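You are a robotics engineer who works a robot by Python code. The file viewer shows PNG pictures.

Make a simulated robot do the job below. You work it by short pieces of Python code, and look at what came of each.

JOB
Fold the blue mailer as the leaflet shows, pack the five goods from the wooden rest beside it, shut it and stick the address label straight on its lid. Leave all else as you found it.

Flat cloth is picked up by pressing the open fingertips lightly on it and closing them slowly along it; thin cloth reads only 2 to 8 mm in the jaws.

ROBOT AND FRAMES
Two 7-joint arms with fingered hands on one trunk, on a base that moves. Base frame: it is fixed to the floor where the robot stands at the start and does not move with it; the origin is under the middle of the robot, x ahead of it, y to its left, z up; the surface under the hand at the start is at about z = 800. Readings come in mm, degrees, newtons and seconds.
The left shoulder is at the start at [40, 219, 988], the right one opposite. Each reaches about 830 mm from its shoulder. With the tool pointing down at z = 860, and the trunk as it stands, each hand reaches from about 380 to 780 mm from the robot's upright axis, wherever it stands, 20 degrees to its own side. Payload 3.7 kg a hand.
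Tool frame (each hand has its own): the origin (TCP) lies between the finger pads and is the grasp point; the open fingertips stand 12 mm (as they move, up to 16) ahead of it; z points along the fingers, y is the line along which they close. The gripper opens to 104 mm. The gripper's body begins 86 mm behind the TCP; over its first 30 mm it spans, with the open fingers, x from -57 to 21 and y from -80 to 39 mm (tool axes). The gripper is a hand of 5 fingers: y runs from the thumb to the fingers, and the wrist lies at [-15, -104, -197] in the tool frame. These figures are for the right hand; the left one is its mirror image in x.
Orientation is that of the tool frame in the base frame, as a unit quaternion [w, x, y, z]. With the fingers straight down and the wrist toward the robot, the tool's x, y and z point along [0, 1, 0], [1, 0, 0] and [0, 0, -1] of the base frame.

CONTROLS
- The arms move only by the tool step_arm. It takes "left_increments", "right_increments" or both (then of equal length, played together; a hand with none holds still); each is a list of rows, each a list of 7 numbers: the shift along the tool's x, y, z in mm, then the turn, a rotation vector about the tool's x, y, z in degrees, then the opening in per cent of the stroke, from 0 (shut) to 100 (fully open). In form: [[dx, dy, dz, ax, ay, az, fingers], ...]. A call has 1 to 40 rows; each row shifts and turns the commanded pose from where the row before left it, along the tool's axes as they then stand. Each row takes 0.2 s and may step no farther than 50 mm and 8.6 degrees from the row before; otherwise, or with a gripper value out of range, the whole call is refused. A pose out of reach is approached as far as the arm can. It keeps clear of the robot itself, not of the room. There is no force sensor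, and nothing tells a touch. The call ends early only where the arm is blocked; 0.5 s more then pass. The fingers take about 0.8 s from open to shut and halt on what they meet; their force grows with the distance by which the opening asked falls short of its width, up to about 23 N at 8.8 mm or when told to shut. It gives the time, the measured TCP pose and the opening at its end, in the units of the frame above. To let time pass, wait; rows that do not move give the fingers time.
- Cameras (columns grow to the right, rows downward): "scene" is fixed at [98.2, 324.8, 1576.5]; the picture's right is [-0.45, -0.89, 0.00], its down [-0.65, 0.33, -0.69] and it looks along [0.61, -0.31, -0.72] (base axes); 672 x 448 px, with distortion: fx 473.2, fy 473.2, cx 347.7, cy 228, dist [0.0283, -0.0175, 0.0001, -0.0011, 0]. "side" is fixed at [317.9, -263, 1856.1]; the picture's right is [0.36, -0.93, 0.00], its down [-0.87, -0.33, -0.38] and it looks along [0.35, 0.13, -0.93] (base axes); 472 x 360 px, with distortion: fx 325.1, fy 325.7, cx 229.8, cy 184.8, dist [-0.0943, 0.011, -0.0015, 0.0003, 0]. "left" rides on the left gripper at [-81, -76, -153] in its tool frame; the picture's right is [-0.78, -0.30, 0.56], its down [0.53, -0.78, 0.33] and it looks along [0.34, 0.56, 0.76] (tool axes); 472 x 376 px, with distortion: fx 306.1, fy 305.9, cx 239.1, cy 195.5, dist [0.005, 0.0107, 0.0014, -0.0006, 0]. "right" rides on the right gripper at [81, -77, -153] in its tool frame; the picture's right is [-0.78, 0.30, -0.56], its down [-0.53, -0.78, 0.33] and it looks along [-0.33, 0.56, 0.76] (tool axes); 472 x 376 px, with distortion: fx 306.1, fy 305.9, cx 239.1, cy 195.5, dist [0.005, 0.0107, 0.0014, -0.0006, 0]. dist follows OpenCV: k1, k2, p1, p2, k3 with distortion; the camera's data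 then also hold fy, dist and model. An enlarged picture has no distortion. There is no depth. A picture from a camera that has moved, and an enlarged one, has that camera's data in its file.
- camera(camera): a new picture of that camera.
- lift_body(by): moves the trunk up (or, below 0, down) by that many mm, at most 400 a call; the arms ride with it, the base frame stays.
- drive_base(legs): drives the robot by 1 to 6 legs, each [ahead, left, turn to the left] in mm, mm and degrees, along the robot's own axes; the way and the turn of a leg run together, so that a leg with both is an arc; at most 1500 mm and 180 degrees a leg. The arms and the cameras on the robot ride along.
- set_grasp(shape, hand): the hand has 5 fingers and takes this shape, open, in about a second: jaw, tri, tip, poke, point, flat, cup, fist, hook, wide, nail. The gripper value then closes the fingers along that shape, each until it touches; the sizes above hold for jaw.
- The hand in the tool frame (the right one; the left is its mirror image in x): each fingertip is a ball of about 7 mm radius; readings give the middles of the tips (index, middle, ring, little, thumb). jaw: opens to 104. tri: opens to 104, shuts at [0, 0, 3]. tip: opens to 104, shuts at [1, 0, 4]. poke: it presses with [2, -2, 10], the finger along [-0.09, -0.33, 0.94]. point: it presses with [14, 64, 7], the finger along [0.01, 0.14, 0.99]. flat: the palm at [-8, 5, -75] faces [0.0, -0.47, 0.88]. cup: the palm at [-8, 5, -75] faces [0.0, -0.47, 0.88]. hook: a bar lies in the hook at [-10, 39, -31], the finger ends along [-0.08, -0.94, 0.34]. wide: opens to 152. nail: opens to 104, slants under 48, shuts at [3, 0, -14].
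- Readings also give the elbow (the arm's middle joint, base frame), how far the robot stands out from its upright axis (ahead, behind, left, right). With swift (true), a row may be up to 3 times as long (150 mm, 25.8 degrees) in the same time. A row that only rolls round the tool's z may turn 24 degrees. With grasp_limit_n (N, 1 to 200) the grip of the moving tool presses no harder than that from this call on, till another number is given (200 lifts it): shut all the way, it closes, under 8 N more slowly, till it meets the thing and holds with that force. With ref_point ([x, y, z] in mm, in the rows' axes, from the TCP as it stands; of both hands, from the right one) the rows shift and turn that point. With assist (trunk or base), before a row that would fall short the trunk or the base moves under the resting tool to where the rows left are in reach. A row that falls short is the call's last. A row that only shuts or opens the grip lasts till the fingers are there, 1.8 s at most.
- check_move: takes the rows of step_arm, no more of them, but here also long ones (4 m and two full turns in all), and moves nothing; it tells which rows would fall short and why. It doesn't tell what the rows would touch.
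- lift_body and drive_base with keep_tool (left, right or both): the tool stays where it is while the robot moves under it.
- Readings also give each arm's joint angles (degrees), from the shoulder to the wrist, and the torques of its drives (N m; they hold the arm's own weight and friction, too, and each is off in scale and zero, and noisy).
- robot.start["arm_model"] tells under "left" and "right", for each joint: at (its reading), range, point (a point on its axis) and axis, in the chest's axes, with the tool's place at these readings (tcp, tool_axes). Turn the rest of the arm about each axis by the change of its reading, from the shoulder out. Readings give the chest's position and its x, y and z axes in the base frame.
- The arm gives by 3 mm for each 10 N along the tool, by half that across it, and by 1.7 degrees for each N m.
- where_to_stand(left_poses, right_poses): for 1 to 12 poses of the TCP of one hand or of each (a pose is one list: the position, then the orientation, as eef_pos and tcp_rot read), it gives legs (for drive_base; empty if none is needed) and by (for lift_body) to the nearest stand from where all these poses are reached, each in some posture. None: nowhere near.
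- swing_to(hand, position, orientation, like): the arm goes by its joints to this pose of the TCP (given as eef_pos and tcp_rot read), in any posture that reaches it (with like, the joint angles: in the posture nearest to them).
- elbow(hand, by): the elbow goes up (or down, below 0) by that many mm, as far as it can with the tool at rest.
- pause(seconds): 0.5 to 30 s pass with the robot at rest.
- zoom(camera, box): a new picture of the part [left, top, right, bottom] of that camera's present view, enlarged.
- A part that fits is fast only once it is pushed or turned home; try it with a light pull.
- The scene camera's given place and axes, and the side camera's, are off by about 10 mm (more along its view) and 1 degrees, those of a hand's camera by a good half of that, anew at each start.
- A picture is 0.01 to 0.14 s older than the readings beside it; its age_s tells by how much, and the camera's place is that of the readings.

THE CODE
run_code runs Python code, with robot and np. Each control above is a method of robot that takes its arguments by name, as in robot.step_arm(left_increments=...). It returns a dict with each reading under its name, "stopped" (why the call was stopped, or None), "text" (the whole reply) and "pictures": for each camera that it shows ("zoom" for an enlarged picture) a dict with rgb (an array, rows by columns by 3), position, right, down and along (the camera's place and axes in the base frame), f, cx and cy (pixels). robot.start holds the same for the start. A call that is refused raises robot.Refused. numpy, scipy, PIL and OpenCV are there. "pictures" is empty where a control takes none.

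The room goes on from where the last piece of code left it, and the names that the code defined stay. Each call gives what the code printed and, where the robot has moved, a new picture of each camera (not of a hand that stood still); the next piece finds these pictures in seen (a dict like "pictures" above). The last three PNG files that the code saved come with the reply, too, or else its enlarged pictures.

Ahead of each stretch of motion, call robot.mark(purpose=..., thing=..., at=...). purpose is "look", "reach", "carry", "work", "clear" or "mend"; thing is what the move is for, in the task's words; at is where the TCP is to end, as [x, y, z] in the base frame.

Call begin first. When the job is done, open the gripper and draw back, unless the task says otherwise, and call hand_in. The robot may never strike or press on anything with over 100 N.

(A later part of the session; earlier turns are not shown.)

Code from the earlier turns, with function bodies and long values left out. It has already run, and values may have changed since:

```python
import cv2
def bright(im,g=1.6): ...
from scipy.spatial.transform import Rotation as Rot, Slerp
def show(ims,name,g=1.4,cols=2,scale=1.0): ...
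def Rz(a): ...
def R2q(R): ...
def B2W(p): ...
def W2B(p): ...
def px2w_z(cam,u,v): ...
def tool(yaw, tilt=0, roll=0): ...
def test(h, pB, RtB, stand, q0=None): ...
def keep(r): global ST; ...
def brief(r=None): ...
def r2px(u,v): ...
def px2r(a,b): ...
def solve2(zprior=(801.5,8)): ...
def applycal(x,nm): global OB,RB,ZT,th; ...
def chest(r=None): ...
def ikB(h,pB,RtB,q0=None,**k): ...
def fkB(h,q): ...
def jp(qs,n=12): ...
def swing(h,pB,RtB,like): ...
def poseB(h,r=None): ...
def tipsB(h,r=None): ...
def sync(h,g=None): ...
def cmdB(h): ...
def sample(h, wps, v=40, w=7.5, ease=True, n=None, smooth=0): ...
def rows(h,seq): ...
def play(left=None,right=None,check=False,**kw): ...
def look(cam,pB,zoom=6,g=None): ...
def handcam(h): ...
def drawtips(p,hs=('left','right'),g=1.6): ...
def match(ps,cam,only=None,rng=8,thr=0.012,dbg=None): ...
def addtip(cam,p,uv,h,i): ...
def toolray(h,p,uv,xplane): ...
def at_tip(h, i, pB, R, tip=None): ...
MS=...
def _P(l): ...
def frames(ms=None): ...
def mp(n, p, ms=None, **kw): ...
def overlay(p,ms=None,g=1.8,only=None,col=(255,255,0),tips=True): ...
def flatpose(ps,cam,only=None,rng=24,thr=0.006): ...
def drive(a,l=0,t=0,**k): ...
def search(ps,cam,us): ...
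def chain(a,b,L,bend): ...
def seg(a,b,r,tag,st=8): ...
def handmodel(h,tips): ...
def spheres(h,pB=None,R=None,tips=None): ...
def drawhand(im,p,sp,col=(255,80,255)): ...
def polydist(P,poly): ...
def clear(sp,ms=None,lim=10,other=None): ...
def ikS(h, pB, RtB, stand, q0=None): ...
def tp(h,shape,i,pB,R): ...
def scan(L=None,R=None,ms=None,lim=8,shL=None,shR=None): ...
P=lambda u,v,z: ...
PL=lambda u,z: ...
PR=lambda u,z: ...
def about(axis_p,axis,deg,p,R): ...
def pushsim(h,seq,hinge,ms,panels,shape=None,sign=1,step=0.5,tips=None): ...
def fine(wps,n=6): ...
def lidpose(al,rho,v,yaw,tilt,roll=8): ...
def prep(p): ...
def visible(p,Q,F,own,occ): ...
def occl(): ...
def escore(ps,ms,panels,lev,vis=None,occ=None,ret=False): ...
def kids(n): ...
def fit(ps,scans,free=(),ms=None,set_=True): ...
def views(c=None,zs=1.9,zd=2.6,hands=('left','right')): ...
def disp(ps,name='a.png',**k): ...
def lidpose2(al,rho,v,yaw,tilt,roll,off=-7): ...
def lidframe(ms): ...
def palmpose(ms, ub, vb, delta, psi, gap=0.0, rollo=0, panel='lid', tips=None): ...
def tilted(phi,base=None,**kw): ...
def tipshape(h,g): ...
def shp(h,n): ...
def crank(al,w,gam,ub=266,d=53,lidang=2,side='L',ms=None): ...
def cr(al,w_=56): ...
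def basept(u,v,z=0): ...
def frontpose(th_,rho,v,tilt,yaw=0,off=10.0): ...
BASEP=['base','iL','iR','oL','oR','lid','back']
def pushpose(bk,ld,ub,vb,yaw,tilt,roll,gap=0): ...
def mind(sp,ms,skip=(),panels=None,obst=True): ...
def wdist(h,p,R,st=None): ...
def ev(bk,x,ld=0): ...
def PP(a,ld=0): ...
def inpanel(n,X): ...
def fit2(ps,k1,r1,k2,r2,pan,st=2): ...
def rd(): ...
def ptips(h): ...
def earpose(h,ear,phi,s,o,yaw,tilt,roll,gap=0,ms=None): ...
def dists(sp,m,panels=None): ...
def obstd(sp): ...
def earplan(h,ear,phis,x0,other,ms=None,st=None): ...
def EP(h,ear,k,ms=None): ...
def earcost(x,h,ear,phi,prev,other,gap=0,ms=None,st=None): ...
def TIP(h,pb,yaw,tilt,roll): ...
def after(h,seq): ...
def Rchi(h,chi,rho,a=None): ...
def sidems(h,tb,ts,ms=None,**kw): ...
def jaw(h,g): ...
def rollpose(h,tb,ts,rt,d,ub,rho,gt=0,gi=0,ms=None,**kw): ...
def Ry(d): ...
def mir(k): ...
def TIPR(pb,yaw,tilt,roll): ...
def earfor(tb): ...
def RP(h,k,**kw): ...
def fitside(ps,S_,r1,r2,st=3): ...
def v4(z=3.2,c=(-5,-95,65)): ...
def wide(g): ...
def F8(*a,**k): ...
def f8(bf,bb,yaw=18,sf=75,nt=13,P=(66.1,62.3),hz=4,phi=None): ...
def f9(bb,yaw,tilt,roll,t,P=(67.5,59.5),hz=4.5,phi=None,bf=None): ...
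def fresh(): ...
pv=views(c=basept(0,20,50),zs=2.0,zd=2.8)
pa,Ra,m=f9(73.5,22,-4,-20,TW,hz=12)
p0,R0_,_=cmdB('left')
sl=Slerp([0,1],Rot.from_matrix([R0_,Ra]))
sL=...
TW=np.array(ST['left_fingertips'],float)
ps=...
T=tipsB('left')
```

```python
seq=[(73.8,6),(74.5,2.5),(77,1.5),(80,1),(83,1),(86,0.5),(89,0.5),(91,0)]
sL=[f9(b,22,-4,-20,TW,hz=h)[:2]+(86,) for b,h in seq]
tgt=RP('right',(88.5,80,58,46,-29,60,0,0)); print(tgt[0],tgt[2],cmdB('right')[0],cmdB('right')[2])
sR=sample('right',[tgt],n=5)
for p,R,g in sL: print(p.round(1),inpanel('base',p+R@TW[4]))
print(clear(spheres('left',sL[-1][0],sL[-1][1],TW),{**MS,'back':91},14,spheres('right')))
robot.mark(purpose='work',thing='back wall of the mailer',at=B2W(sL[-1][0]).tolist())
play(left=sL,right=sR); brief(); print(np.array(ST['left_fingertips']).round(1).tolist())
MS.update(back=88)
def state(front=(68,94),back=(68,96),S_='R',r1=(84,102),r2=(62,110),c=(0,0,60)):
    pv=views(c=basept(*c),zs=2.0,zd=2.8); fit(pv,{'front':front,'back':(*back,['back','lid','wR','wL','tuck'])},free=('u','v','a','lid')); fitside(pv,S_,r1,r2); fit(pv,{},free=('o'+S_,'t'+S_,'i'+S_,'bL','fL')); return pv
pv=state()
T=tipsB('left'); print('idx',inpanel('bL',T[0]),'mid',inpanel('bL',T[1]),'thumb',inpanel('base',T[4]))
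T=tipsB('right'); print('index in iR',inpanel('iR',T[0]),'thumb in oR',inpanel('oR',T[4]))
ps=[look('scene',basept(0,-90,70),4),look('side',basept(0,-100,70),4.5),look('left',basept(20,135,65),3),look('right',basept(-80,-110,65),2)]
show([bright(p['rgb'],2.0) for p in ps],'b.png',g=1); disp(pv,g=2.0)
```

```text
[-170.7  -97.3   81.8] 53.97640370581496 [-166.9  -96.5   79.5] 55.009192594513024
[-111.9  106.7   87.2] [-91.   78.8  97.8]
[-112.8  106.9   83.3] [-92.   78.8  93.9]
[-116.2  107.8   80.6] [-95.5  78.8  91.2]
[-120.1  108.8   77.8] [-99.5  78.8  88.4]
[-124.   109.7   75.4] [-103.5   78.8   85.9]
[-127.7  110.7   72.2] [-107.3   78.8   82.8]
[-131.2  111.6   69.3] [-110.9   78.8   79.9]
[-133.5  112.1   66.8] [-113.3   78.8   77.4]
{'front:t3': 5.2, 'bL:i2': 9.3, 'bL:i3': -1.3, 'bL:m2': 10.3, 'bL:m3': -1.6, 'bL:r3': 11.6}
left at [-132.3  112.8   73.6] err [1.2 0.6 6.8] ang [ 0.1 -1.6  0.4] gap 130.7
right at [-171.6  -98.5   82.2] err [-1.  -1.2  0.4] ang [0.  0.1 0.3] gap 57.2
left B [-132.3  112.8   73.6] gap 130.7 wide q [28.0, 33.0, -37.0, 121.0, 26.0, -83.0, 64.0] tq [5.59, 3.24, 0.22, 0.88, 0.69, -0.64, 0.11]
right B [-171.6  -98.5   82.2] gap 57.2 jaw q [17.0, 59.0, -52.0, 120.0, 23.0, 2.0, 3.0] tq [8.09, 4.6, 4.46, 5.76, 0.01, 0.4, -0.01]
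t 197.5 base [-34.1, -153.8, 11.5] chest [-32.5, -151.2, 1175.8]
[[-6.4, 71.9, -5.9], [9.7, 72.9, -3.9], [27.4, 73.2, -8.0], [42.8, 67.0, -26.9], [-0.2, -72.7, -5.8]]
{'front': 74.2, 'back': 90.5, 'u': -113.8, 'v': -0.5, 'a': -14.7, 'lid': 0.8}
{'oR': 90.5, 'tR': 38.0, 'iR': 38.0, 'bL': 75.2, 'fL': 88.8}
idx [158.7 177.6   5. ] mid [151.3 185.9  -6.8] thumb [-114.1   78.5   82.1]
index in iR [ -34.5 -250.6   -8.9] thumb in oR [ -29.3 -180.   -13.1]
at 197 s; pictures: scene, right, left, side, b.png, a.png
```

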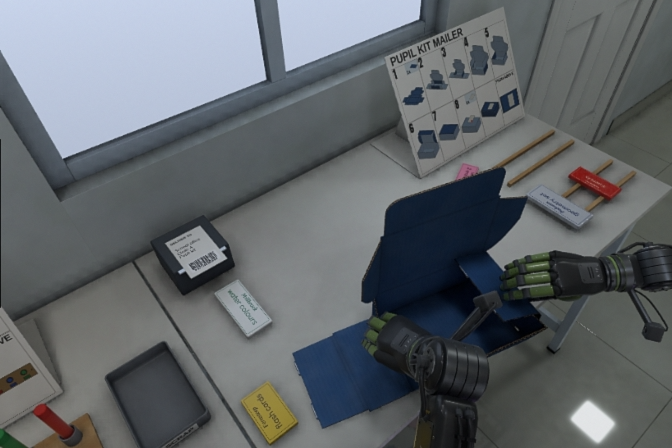

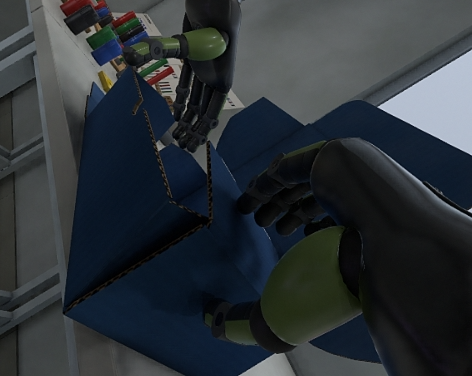

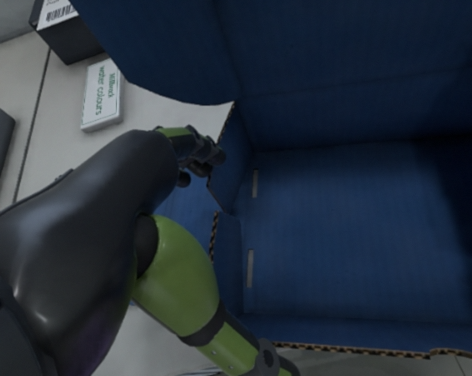

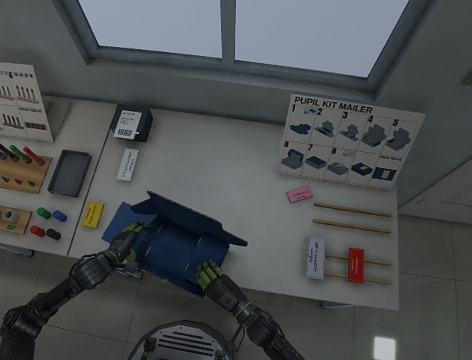

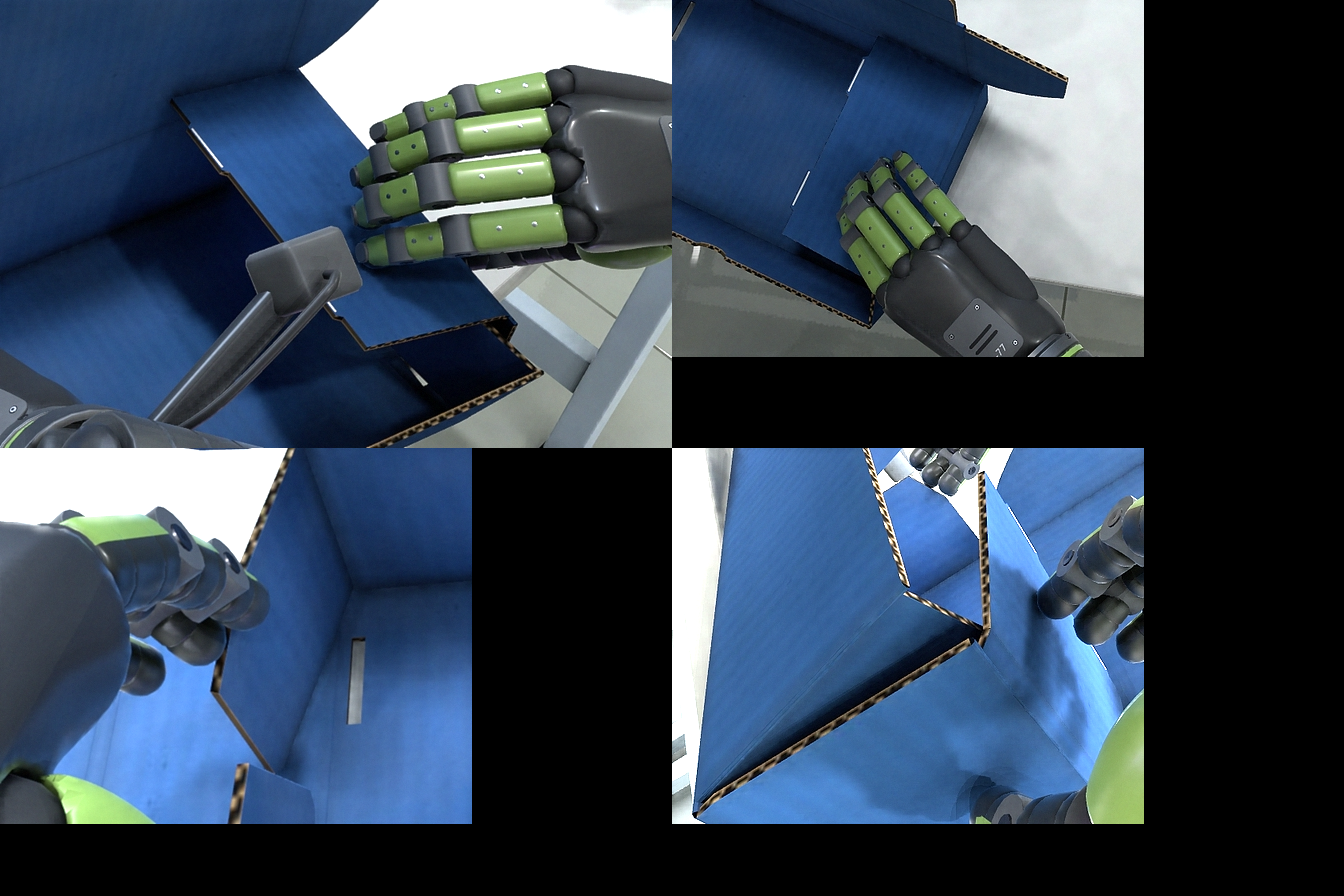

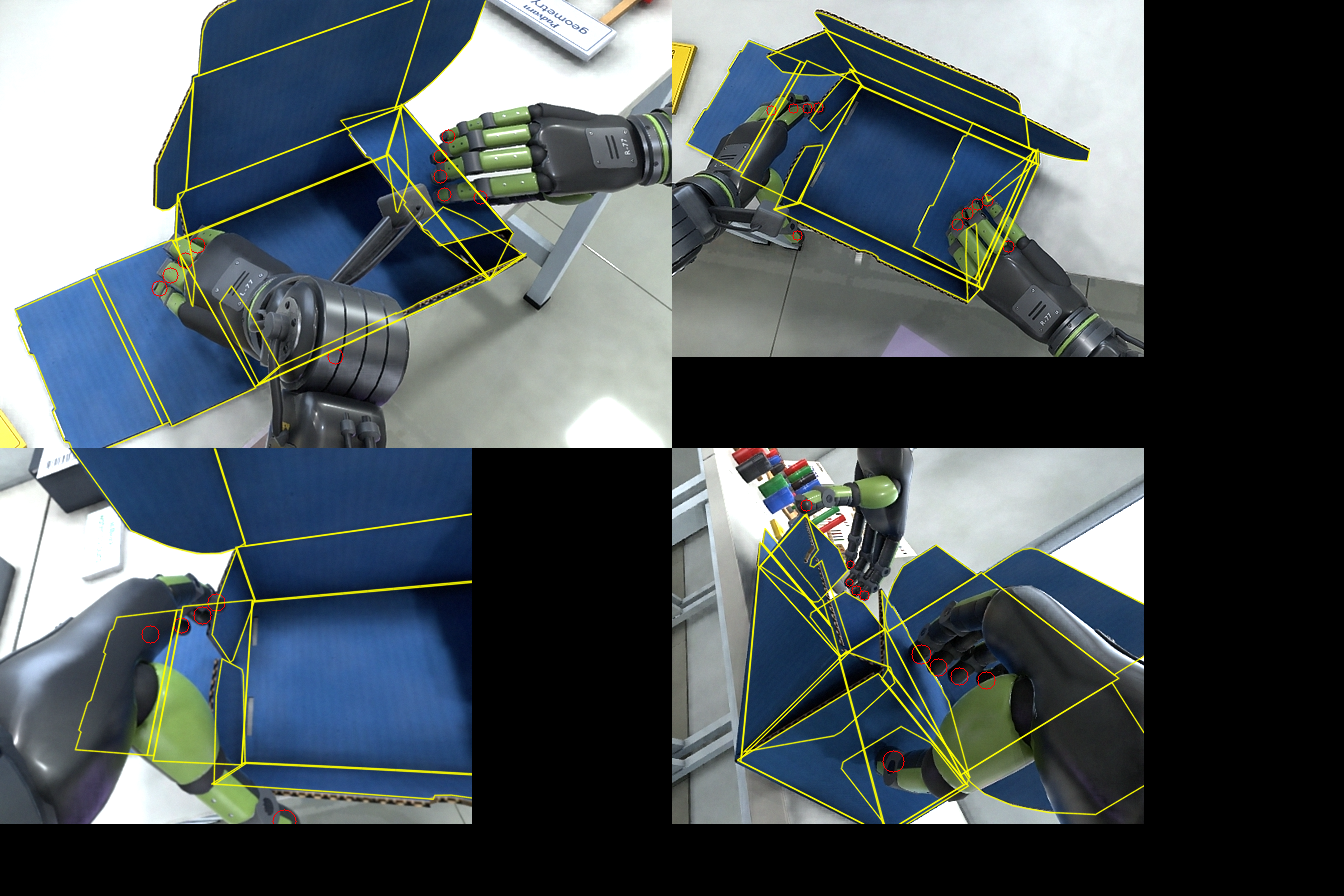

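```python
pc,Rc,_=cmdB('left'); Gc=pc+Rc@(TW[0]+TW[1])/2; a0=-14.3
def piv(yaw,tilt,roll,dz=0): R=tool(yaw+a0,tilt,roll); return (Gc+[0,0,dz]-R@(TW[0]+TW[1])/2,R,86)
wl=[piv(22.5,0.5,-19.5),piv(27,1.8,-18,0.5),piv(39,1.8,-13,2)]
sL=sample('left',wl,v=9,w=3.2,smooth=1)
for p,R,g in sL: print(p.round(1),inpanel('base',p+R@TW[4]),inpanel('bL',p+R@TW[0]),inpanel('bL',p+R@TW[1]),{k:v for k,v in clear(spheres('left',p,R,TW),MS,14,spheres('right')).items() if k[:2]!='bL'})
play(left=sL,check=True)
```

```text
[-133.4  111.9   64.6] [-115.1   77.7   73.4] [149.4 178.1   6.6] [142.  186.7  -6.8] {'front:t3': 5.1}
[-133.1  111.1   62.1] [-114.7   76.4   67.4] [150.4 177.8   7.1] [143.1 186.2  -6.4] {'front:t2': 13.3, 'front:t3': 6.1}
[-132.5  108.8   60.6] [-112.5   71.5   64.7] [150.  177.9   6.6] [143.  186.9  -6.8] {'front:t2': 9.9, 'front:t3': 4.6}
[-131.6  105.8   60.1] [-109.4   65.8   63.4] [150.2 177.6   6.3] [143.5 187.2  -6.7] {'front:t2': 6.7, 'front:t3': 1.8}
[-130.5  102.8   60.1] [-106.    60.2   63.6] [150.1 177.1   6. ] [143.6 187.4  -6.7] {'front:t2': 4.3, 'front:t3': -1.7}
[-129.3   99.9   60.4] [-102.4   54.7   63.9] [150.2 176.8   5.7] [144.1 187.7  -6.5] {'front:t2': 2.5, 'front:t3': -5.4}
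[-128.1   96.9   60.6] [-98.6  49.3  64.2] [150.4 176.5   5.6] [144.6 188.   -6.3] {'front:t2': 1.5, 'front:t3': -8.5}
[-127.1   94.3   60.9] [-95.   44.3  64.3] [150.6 176.6   5.2] [145.1 188.8  -6.2] {'front:t2': 1.3, 'front:t3': -7.4}
[-126.4   92.5   61. ] [-92.8  41.4  64.4] [150.8 176.2   5.5] [145.4 188.7  -5.7] {'front:t2': 1.9, 'front:t3': -5.2}
every row is in reach
left fingertips at the last pose, as now bent (base frame): [[469.0, 68.0, 873.0], [461.0, 81.0, 867.0], [451.0, 95.0, 867.0], [434.0, 108.0, 882.0], [349.0, -13.0, 867.0]]
at 197 s; pictures: scene, side
```

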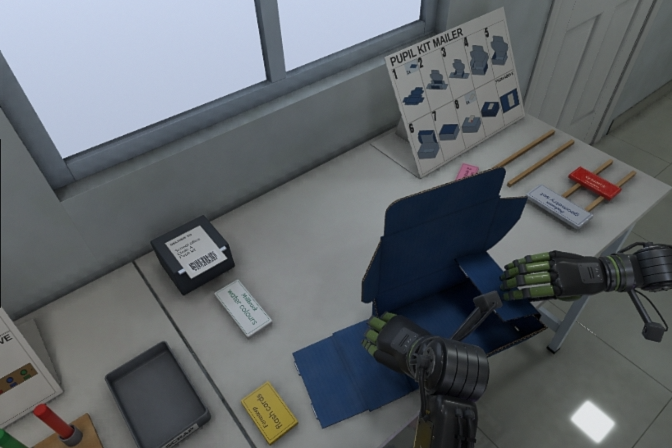

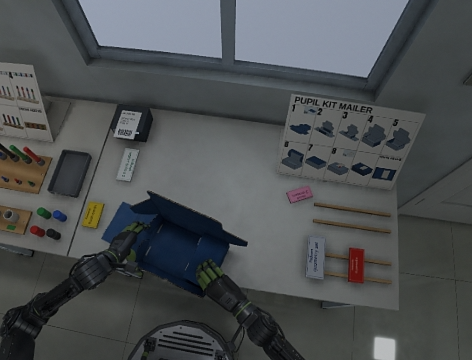

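```python
robot.mark(purpose='work',thing='front wall of the mailer',at=B2W(sL[-1][0]).tolist())
play(left=sL); brief(); print(np.array(ST['left_fingertips']).round(1).tolist())
MS.update(front=86,fR=92,bR=90)
pv=state()
T=tipsB('left'); print('idx',inpanel('bL',T[0]),'mid',inpanel('bL',T[1]),'thumb',inpanel('base',T[4]))
T=tipsB('right'); print('index in iR',inpanel('iR',T[0]),'thumb in oR',inpanel('oR',T[4]))
disp(pv,g=2.0)
```

```text
left at [-127.6   92.8   64.4] err [-1.2  0.4  3.4] ang [ 0.4 -0.8  0. ] gap 130.1
left B [-127.6   92.8   64.4] gap 130.1 wide q [29.0, 21.0, -46.0, 119.0, 2.0, -100.0, 76.0] tq [9.34, -0.84, 1.11, 2.52, 0.18, 0.12, 0.17]
right B [-171.1  -97.2   80.6] gap 56.8 jaw q [17.0, 59.0, -52.0, 120.0, 23.0, 2.0, 3.0] tq [8.03, 4.51, 4.08, 4.62, -0.01, 0.34, 0.05]
t 199.8 base [-34.1, -153.8, 11.6] chest [-32.0, -150.9, 1175.8]
[[-6.4, 71.9, -5.9], [10.7, 71.1, -3.2], [27.4, 73.2, -8.0], [43.1, 68.0, -27.2], [-0.2, -72.7, -5.8]]
{'front': 86.5, 'back': 90.5, 'u': -113.6, 'v': -1.4, 'a': -14.7, 'lid': 0.8}
{'oR': 91.0, 'tR': 36.2, 'iR': 40.0, 'bL': 76.0, 'fL': 89.2}
idx [155.3 178.2   4.4] mid [148.9 191.4  -4.8] thumb [-94.4  42.2  66.7]
index in iR [ -35.3 -251.6   -6.9] thumb in oR [ -29.4 -178.4  -11.4]
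at 200 s; pictures: scene, left, side, a.png
```

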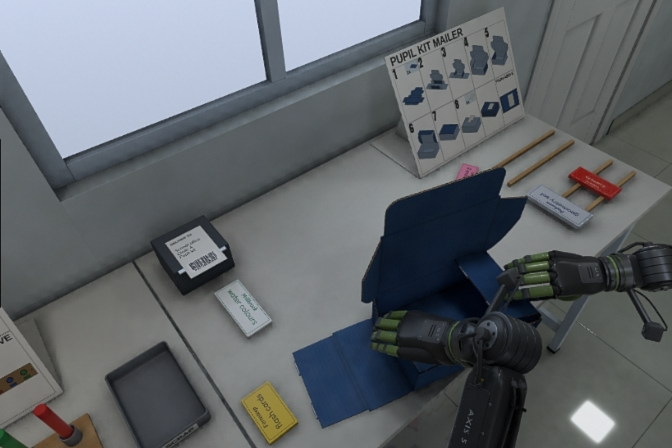

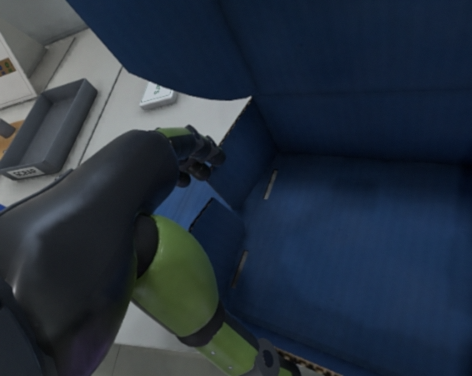

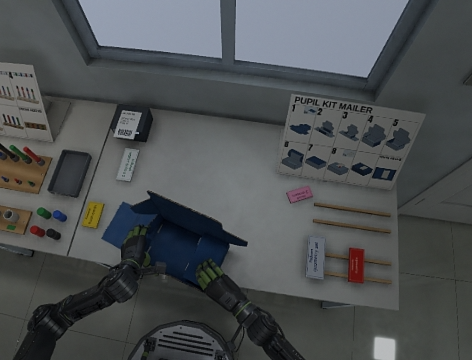

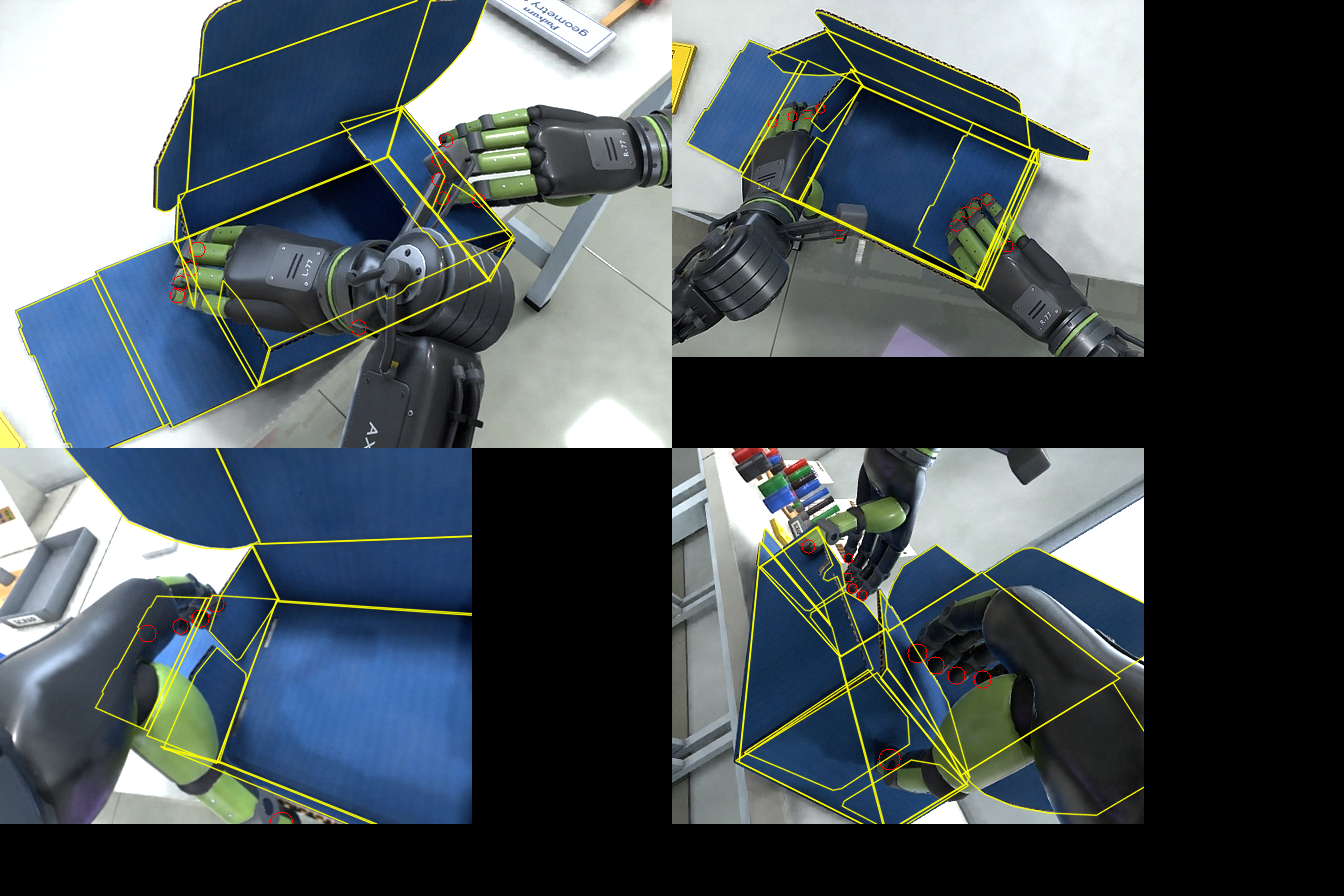

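```python
K6=[(88,100,57,46,-28,63,0,0),(88,122,55,46,-26,67,0,0),(88,145,52,46,-25,71,0,0)]
w6=[RP('right',k) for k in K6]
s6=sample('right',w6,n=15,smooth=1)
for p,R,g in s6[::2]: print(p.round(0),round(g),{k:v for k,v in clear(spheres('right',p,R,jaw('right',g)),MS,14,spheres('left')).items() if k[1]!='R' or k[0]=='w'})
play(right=s6,check=True)
robot.mark(purpose='work',thing='right inner side panel of the mailer',at=B2W(s6[-1][0]).tolist())
play(right=s6); brief(); print(np.array(ST['right_fingertips']).round(1).tolist())
MS.update(tR=72,iR=72)
pv=state(front=(80,94),back=(84,96),r1=(84,96),r2=(120,160))
T=tipsB('right'); print('index in iR',inpanel('iR',T[0]),'thumb in oR',inpanel('oR',T[4]))
ps=[look('scene',basept(0,-90,50),4),look('side',basept(0,-100,60),4.5),look('left',basept(0,-60,30),1.3),look('right',basept(-70,-110,65),2)]
show([bright(p['rgb'],2.0) for p in ps],'b.png',g=1); disp(pv,g=2.0)
```

```text
[-170.  -97.   81.] 53 {}
[-169.  -97.   77.] 51 {}
[-169.  -96.   73.] 49 {}
[-168.  -97.   69.] 46 {}
[-167.  -97.   65.] 43 {}
[-166.  -98.   61.] 39 {}
[-166.  -99.   57.] 35 {}
[-166. -101.   54.] 32 {}
every row is in reach
right fingertips at the last pose, as now bent (base frame): [[405.0, -132.0, 850.0], [421.0, -133.0, 855.0], [435.0, -133.0, 864.0], [446.0, -132.0, 881.0], [407.0, -205.0, 853.0]]
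right at [-167.1 -100.3   54.1] err [-0.8  0.2  0.5] ang [0.1 0.1 0.3] gap 32.9
left B [-126.1   92.7   62.6] gap 130.9 wide q [29.0, 21.0, -46.0, 119.0, 2.0, -100.0, 76.0] tq [8.96, 0.11, 1.36, 2.55, 0.17, 0.02, 0.06]
right B [-167.1 -100.3   54.1] gap 32.9 jaw q [62.0, 52.0, -83.0, 120.0, 53.0, -46.0, -8.0] tq [11.83, 1.17, 4.98, 2.53, -0.31, 0.07, -0.01]
t 203.3 base [-34.1, -153.8, 11.5] chest [-30.5, -152.2, 1174.4]
[[5.2, 24.2, 3.8], [-11.3, 23.3, 4.1], [-27.0, 19.1, 0.3], [-42.7, 22.4, -12.0], [-0.2, -20.1, 1.9]]
{'front': 84.2, 'back': 91.0, 'u': -111.5, 'v': -2.0, 'a': -15.1, 'lid': 0.2}
{'oR': 91.0, 'tR': 71.5, 'iR': 70.2, 'bL': 75.0, 'fL': 94.2}
index in iR [ -32.1 -250.8   -6.1] thumb in oR [ -27.  -175.8   -8.2]
at 204 s; pictures: scene, right, side, b.png, a.png
```

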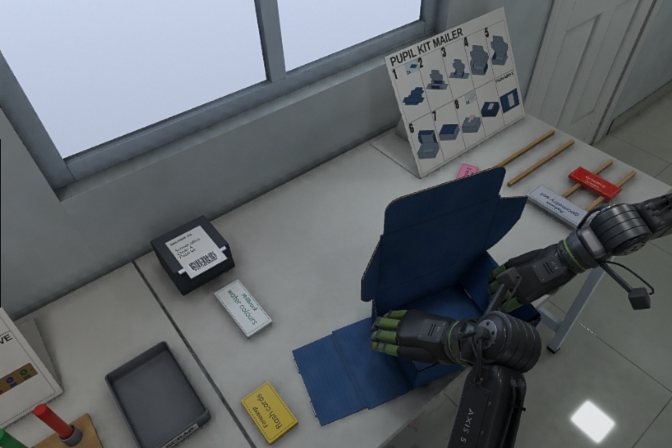

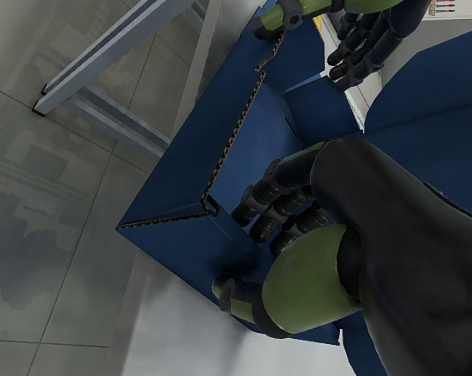

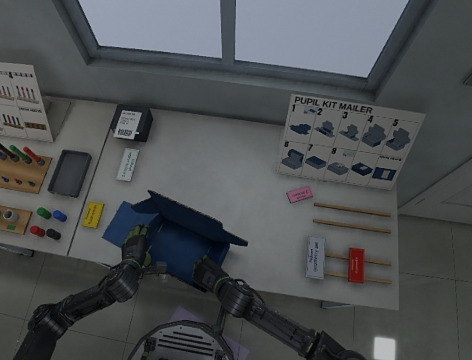

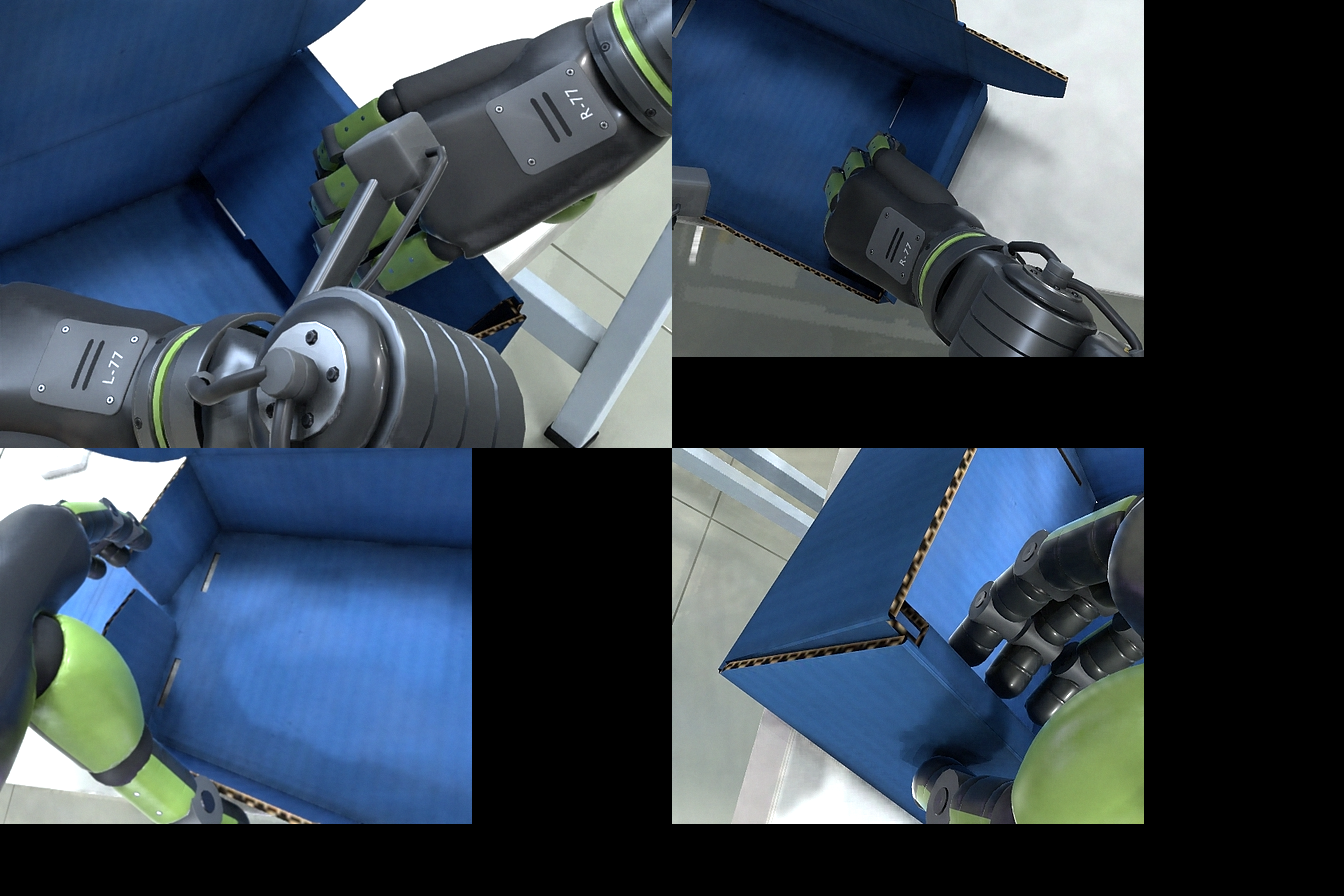

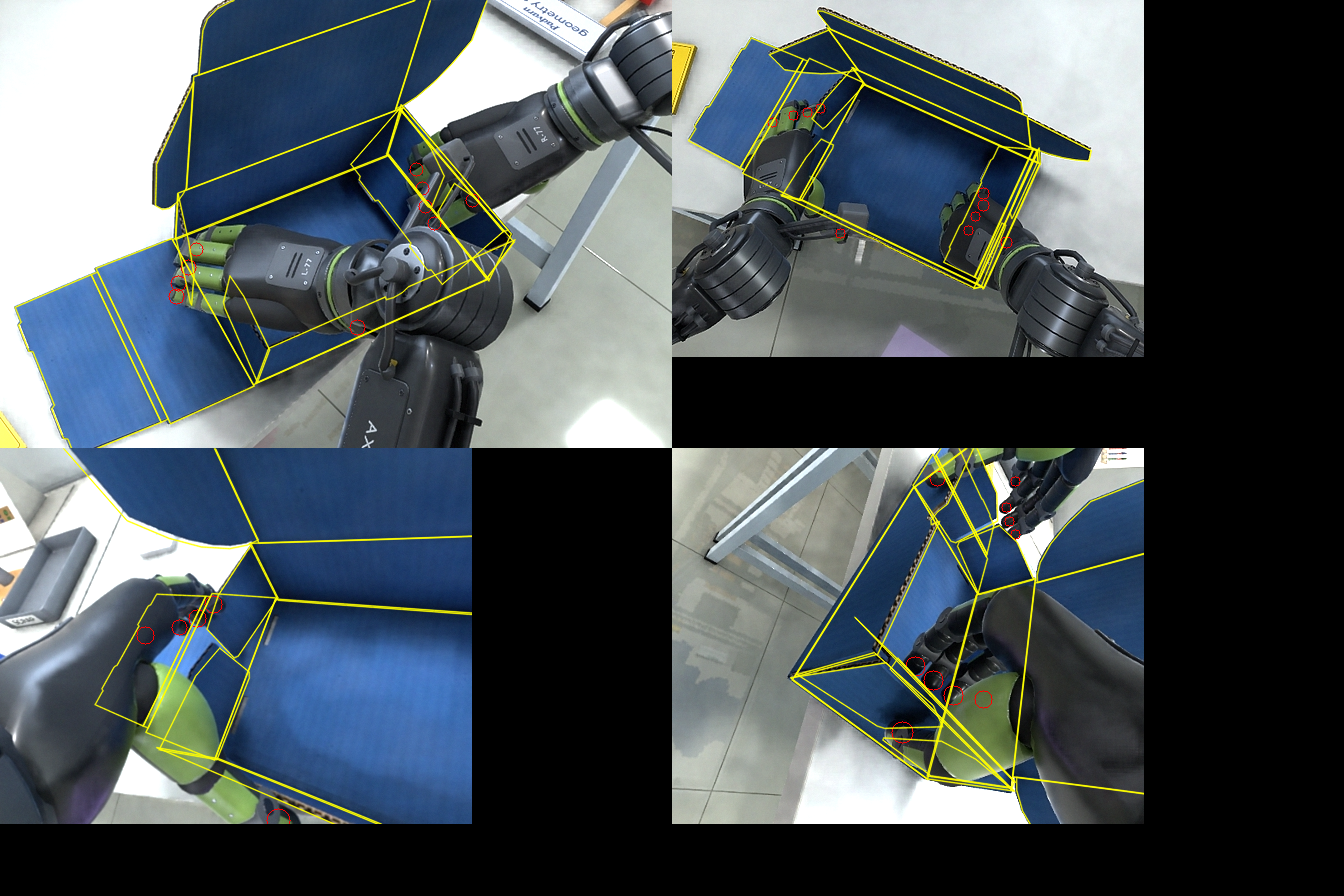

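```python
K7=[(88.5,160,48,46,-25,73,0,0),(89,178,41,44,-25,75,0,0)]
w7=[RP('right',k) for k in K7]; 
for k,(p,R,g) in zip(K7,w7): print(p.round(1),round(g,1),round(rollpose('right',*k)[4]),inpanel('base',p+R@jaw('right',g)[0]),inpanel('base',p+R@jaw('right',g)[2]),inpanel('base',p+R@jaw('right',g)[4]))
s7=sample('right',w7,n=12,smooth=1)
for p,R,g in s7[::3]: print(p.round(0),round(g),{k:v for k,v in clear(spheres('right',p,R,jaw('right',g)),MS,14,spheres('left')).items() if k[1]!='R' or k[0]=='w'})
play(right=s7,check=True)
```

```text
[-165.8 -104.2   47.1] 23.6 187 [-30.5 -94.5  39.2] [  0.4 -91.8  52.2] [ -25.  -132.9   47. ]
[-167.4 -110.3   41.4] 9.9 187 [ -30.5 -107.7   34.5] [   0.5 -105.2   46.7] [ -25.  -132.4   40.1]
[-166. -101.   53.] 32 {}
[-166. -102.   51.] 28 {}
[-166. -104.   48.] 25 {}
[-167. -108.   44.] 16 {}
every row is in reach
right fingertips at the last pose, as now bent (base frame): [[405.0, -153.0, 835.0], [422.0, -156.0, 840.0], [436.0, -159.0, 848.0], [449.0, -156.0, 863.0], [408.0, -198.0, 843.0]]
at 204 s; pictures: scene, side
```

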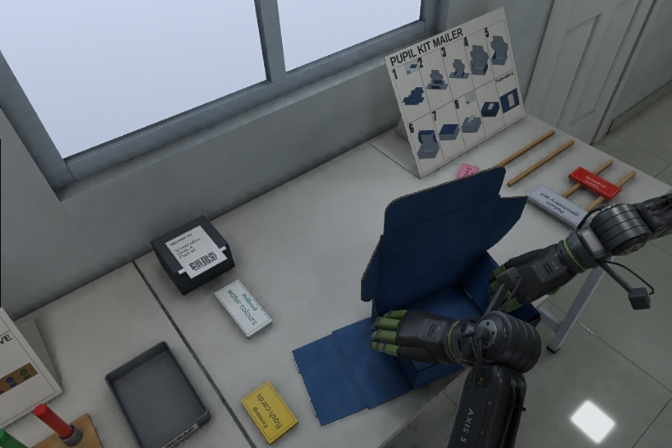

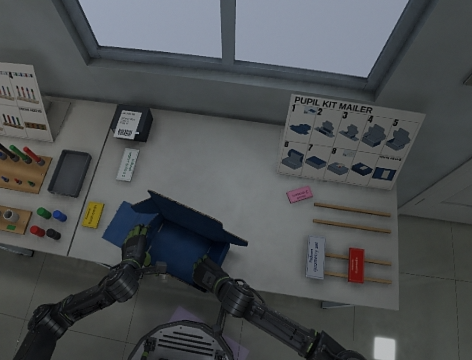

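```python
p,R,g=s7[-1]
play(right=s7+[(p+Rz(np.radians(MS['a']))@[0,-0.5,0],R,4),(p+Rz(np.radians(MS['a']))@[0,-1,0],R,0)]); brief(); print(np.array(ST['right_fingertips']).round(1).tolist())
MS.update(tR=88,iR=88)
pv=state(front=(80,94),back=(84,96),r1=(84,96),r2=(160,184))
T=tipsB('right'); print('index in iR',inpanel('iR',T[0]),'thumb in oR',inpanel('oR',T[4]))
ps=[look('scene',basept(40,-110,20),6),look('side',basept(30,-110,40),6),look('left',basept(0,-60,30),1.0),look('right',basept(-70,-118,65),2)]
show([bright(p['rgb'],2.4) for p in ps],'b.png',g=1); disp(ps,g=2.4,only=['oR','iR','tR','front','back','base'])
```

```text
right at [-168.  -107.1   45.7] err [-0.3  4.1  4.4] ang [ 0.3 -0.6  0.5] gap 20.3
left B [-127.1   92.3   62.6] gap 130.5 wide q [29.0, 21.0, -46.0, 118.0, 2.0, -100.0, 76.0] tq [9.19, -0.17, 1.27, 2.77, 0.02, -0.01, 0.05]
right B [-168.  -107.1   45.7] gap 20.3 jaw q [65.0, 49.0, -84.0, 117.0, 59.0, -54.0, -10.0] tq [9.91, 2.89, 1.98, 0.18, -0.14, -1.42, 0.07]
t 206.8 base [-34.1, -153.7, 11.6] chest [-30.2, -150.3, 1173.8]
[[5.1, 17.0, 2.6], [-10.9, 15.9, 2.6], [-27.9, 13.5, 0.3], [-42.2, 14.5, -12.2], [0.1, -13.2, 0.1]]
{'front': 86.8, 'back': 90.0, 'u': -111.7, 'v': -1.6, 'a': -15.4, 'lid': 1.2}
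{'oR': 94.8, 'tR': 81.8, 'iR': 82.2, 'bL': 74.5, 'fL': 94.5}
index in iR [ -30.8 -247.1   -2.7] thumb in oR [ -26.3 -169.9  -11.6]
at 208 s; pictures: scene, right, side, b.png, a.png
```

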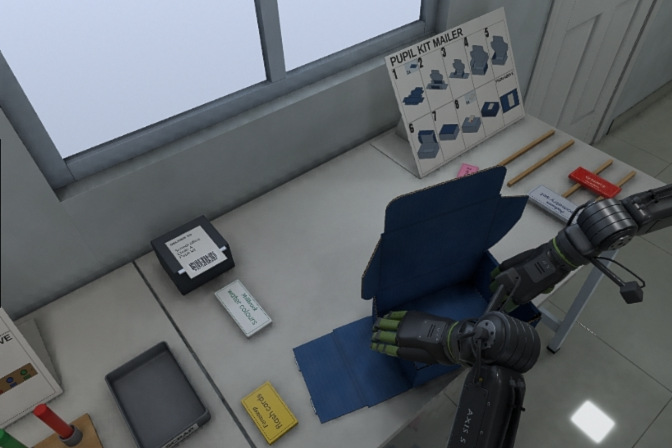

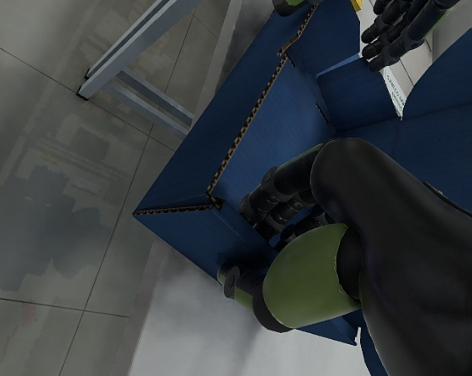

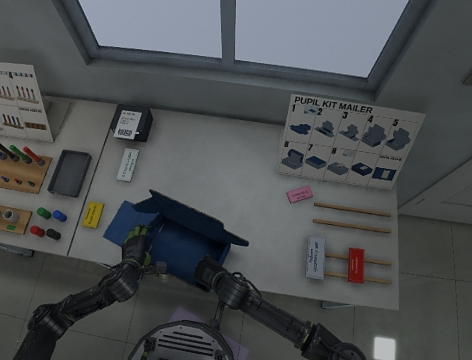

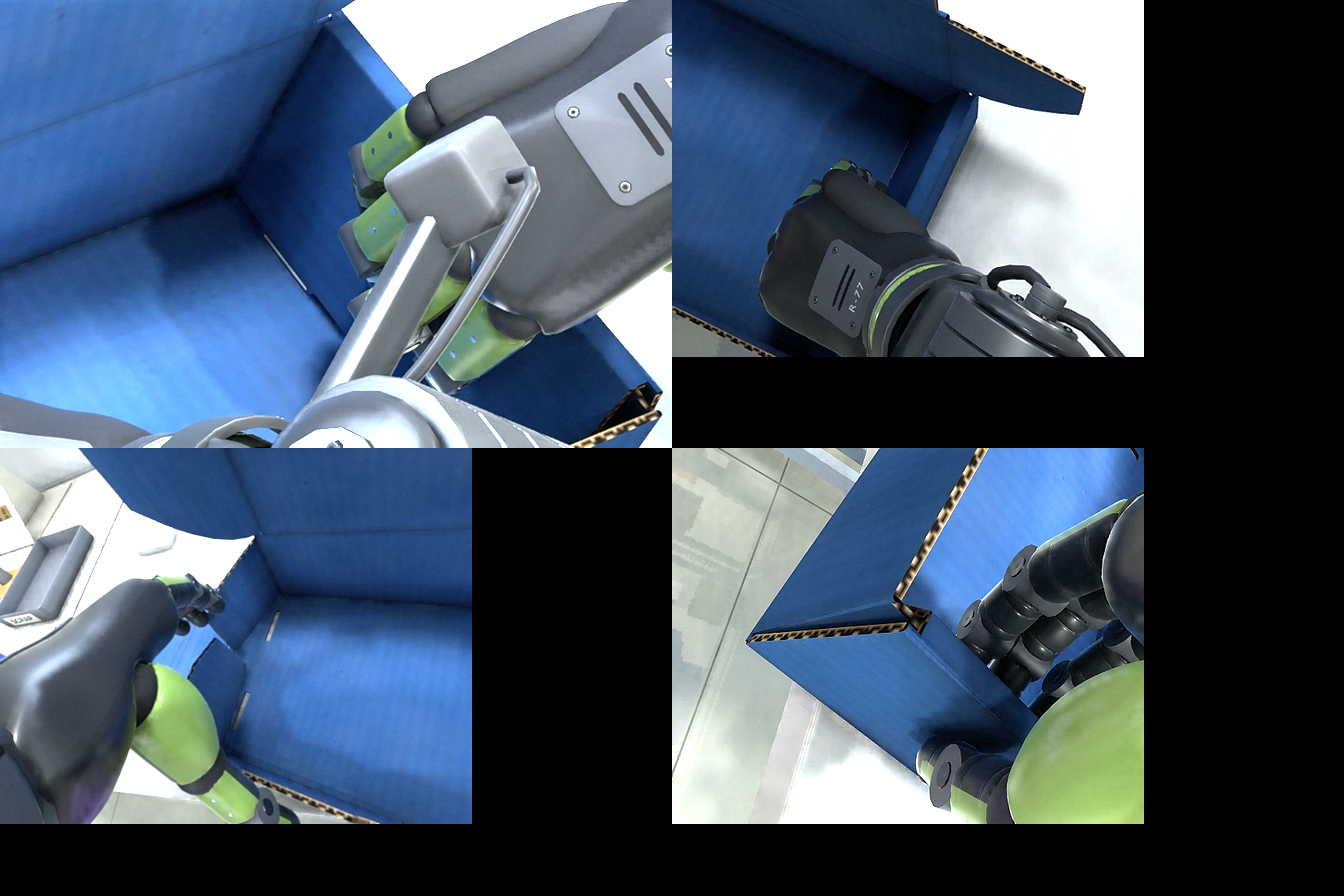

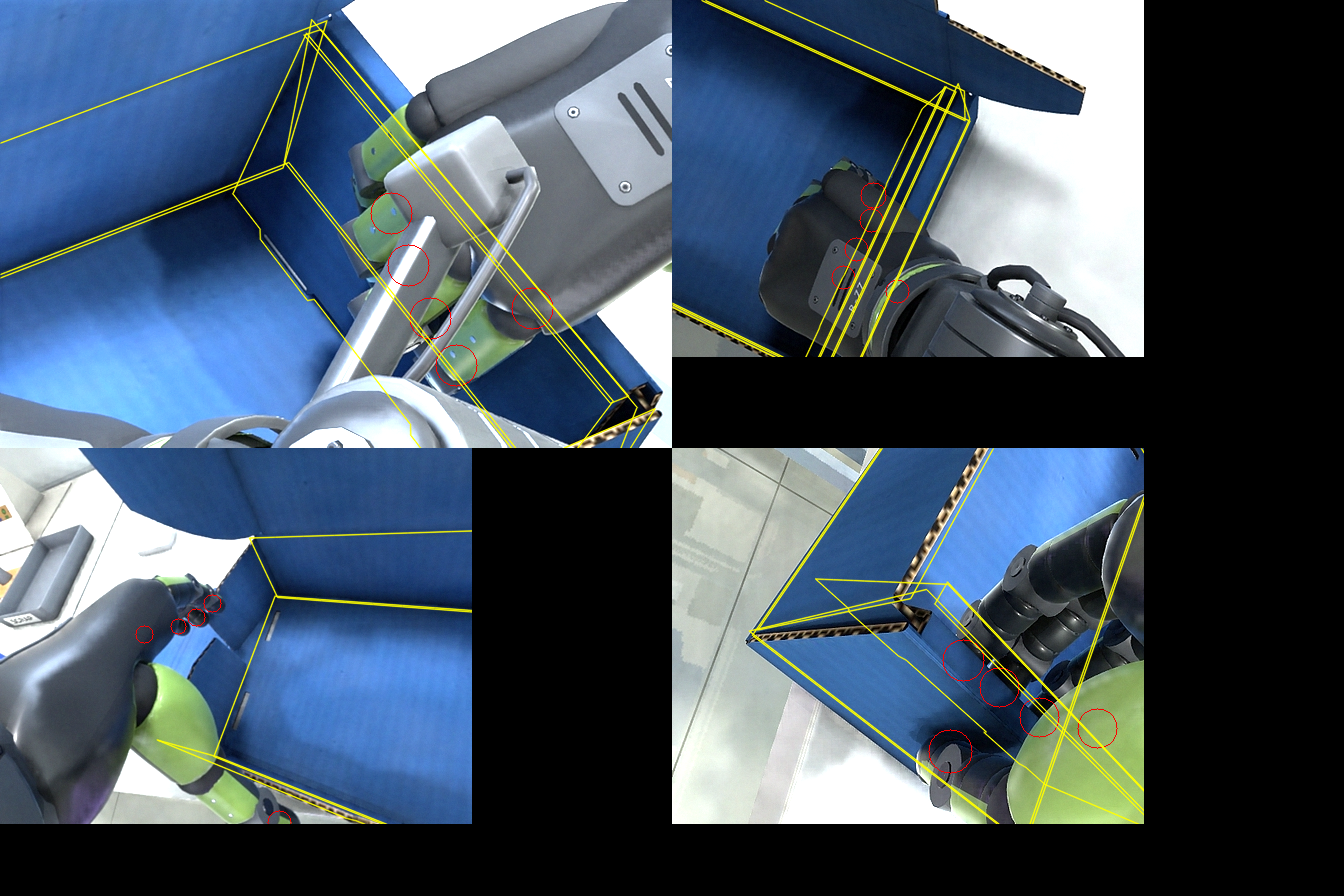

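```python
MS.update(oR=90.5,tR=81,iR=81,fR=92,bR=92,front=88.5)
ps=[look('scene',basept(50,-100,5),6),look('scene',basept(-72,-115,72),6),look('side',basept(55,-110,40),6),look('right',basept(-74,-118,75),6)]
def up(im,k=2): return cv2.resize(im,None,fx=k,fy=k,interpolation=cv2.INTER_CUBIC)
a=bright(ps[0]['rgb'],2.6); h,w=a.shape[:2]; a=up(a[h//4:3*h//4,w//4:3*w//4])
b=bright(ps[1]['rgb'],2.6); b=up(b[h//4:3*h//4,w//4:3*w//4])
show([a,b,bright(ps[2]['rgb'],3),bright(ps[3]['rgb'],2.2)],'b.png',g=1)
fit(ps,{},free=('u','v','oR','tR','iR','front'))
disp(ps,g=2.4,only=['oR','iR','tR','front','back','fR'])
```

```text
{'u': -111.1, 'v': -4.0, 'oR': 89.5, 'tR': 88, 'iR': 75, 'front': 89.0}
at 208 s; pictures: b.png, a.png
```

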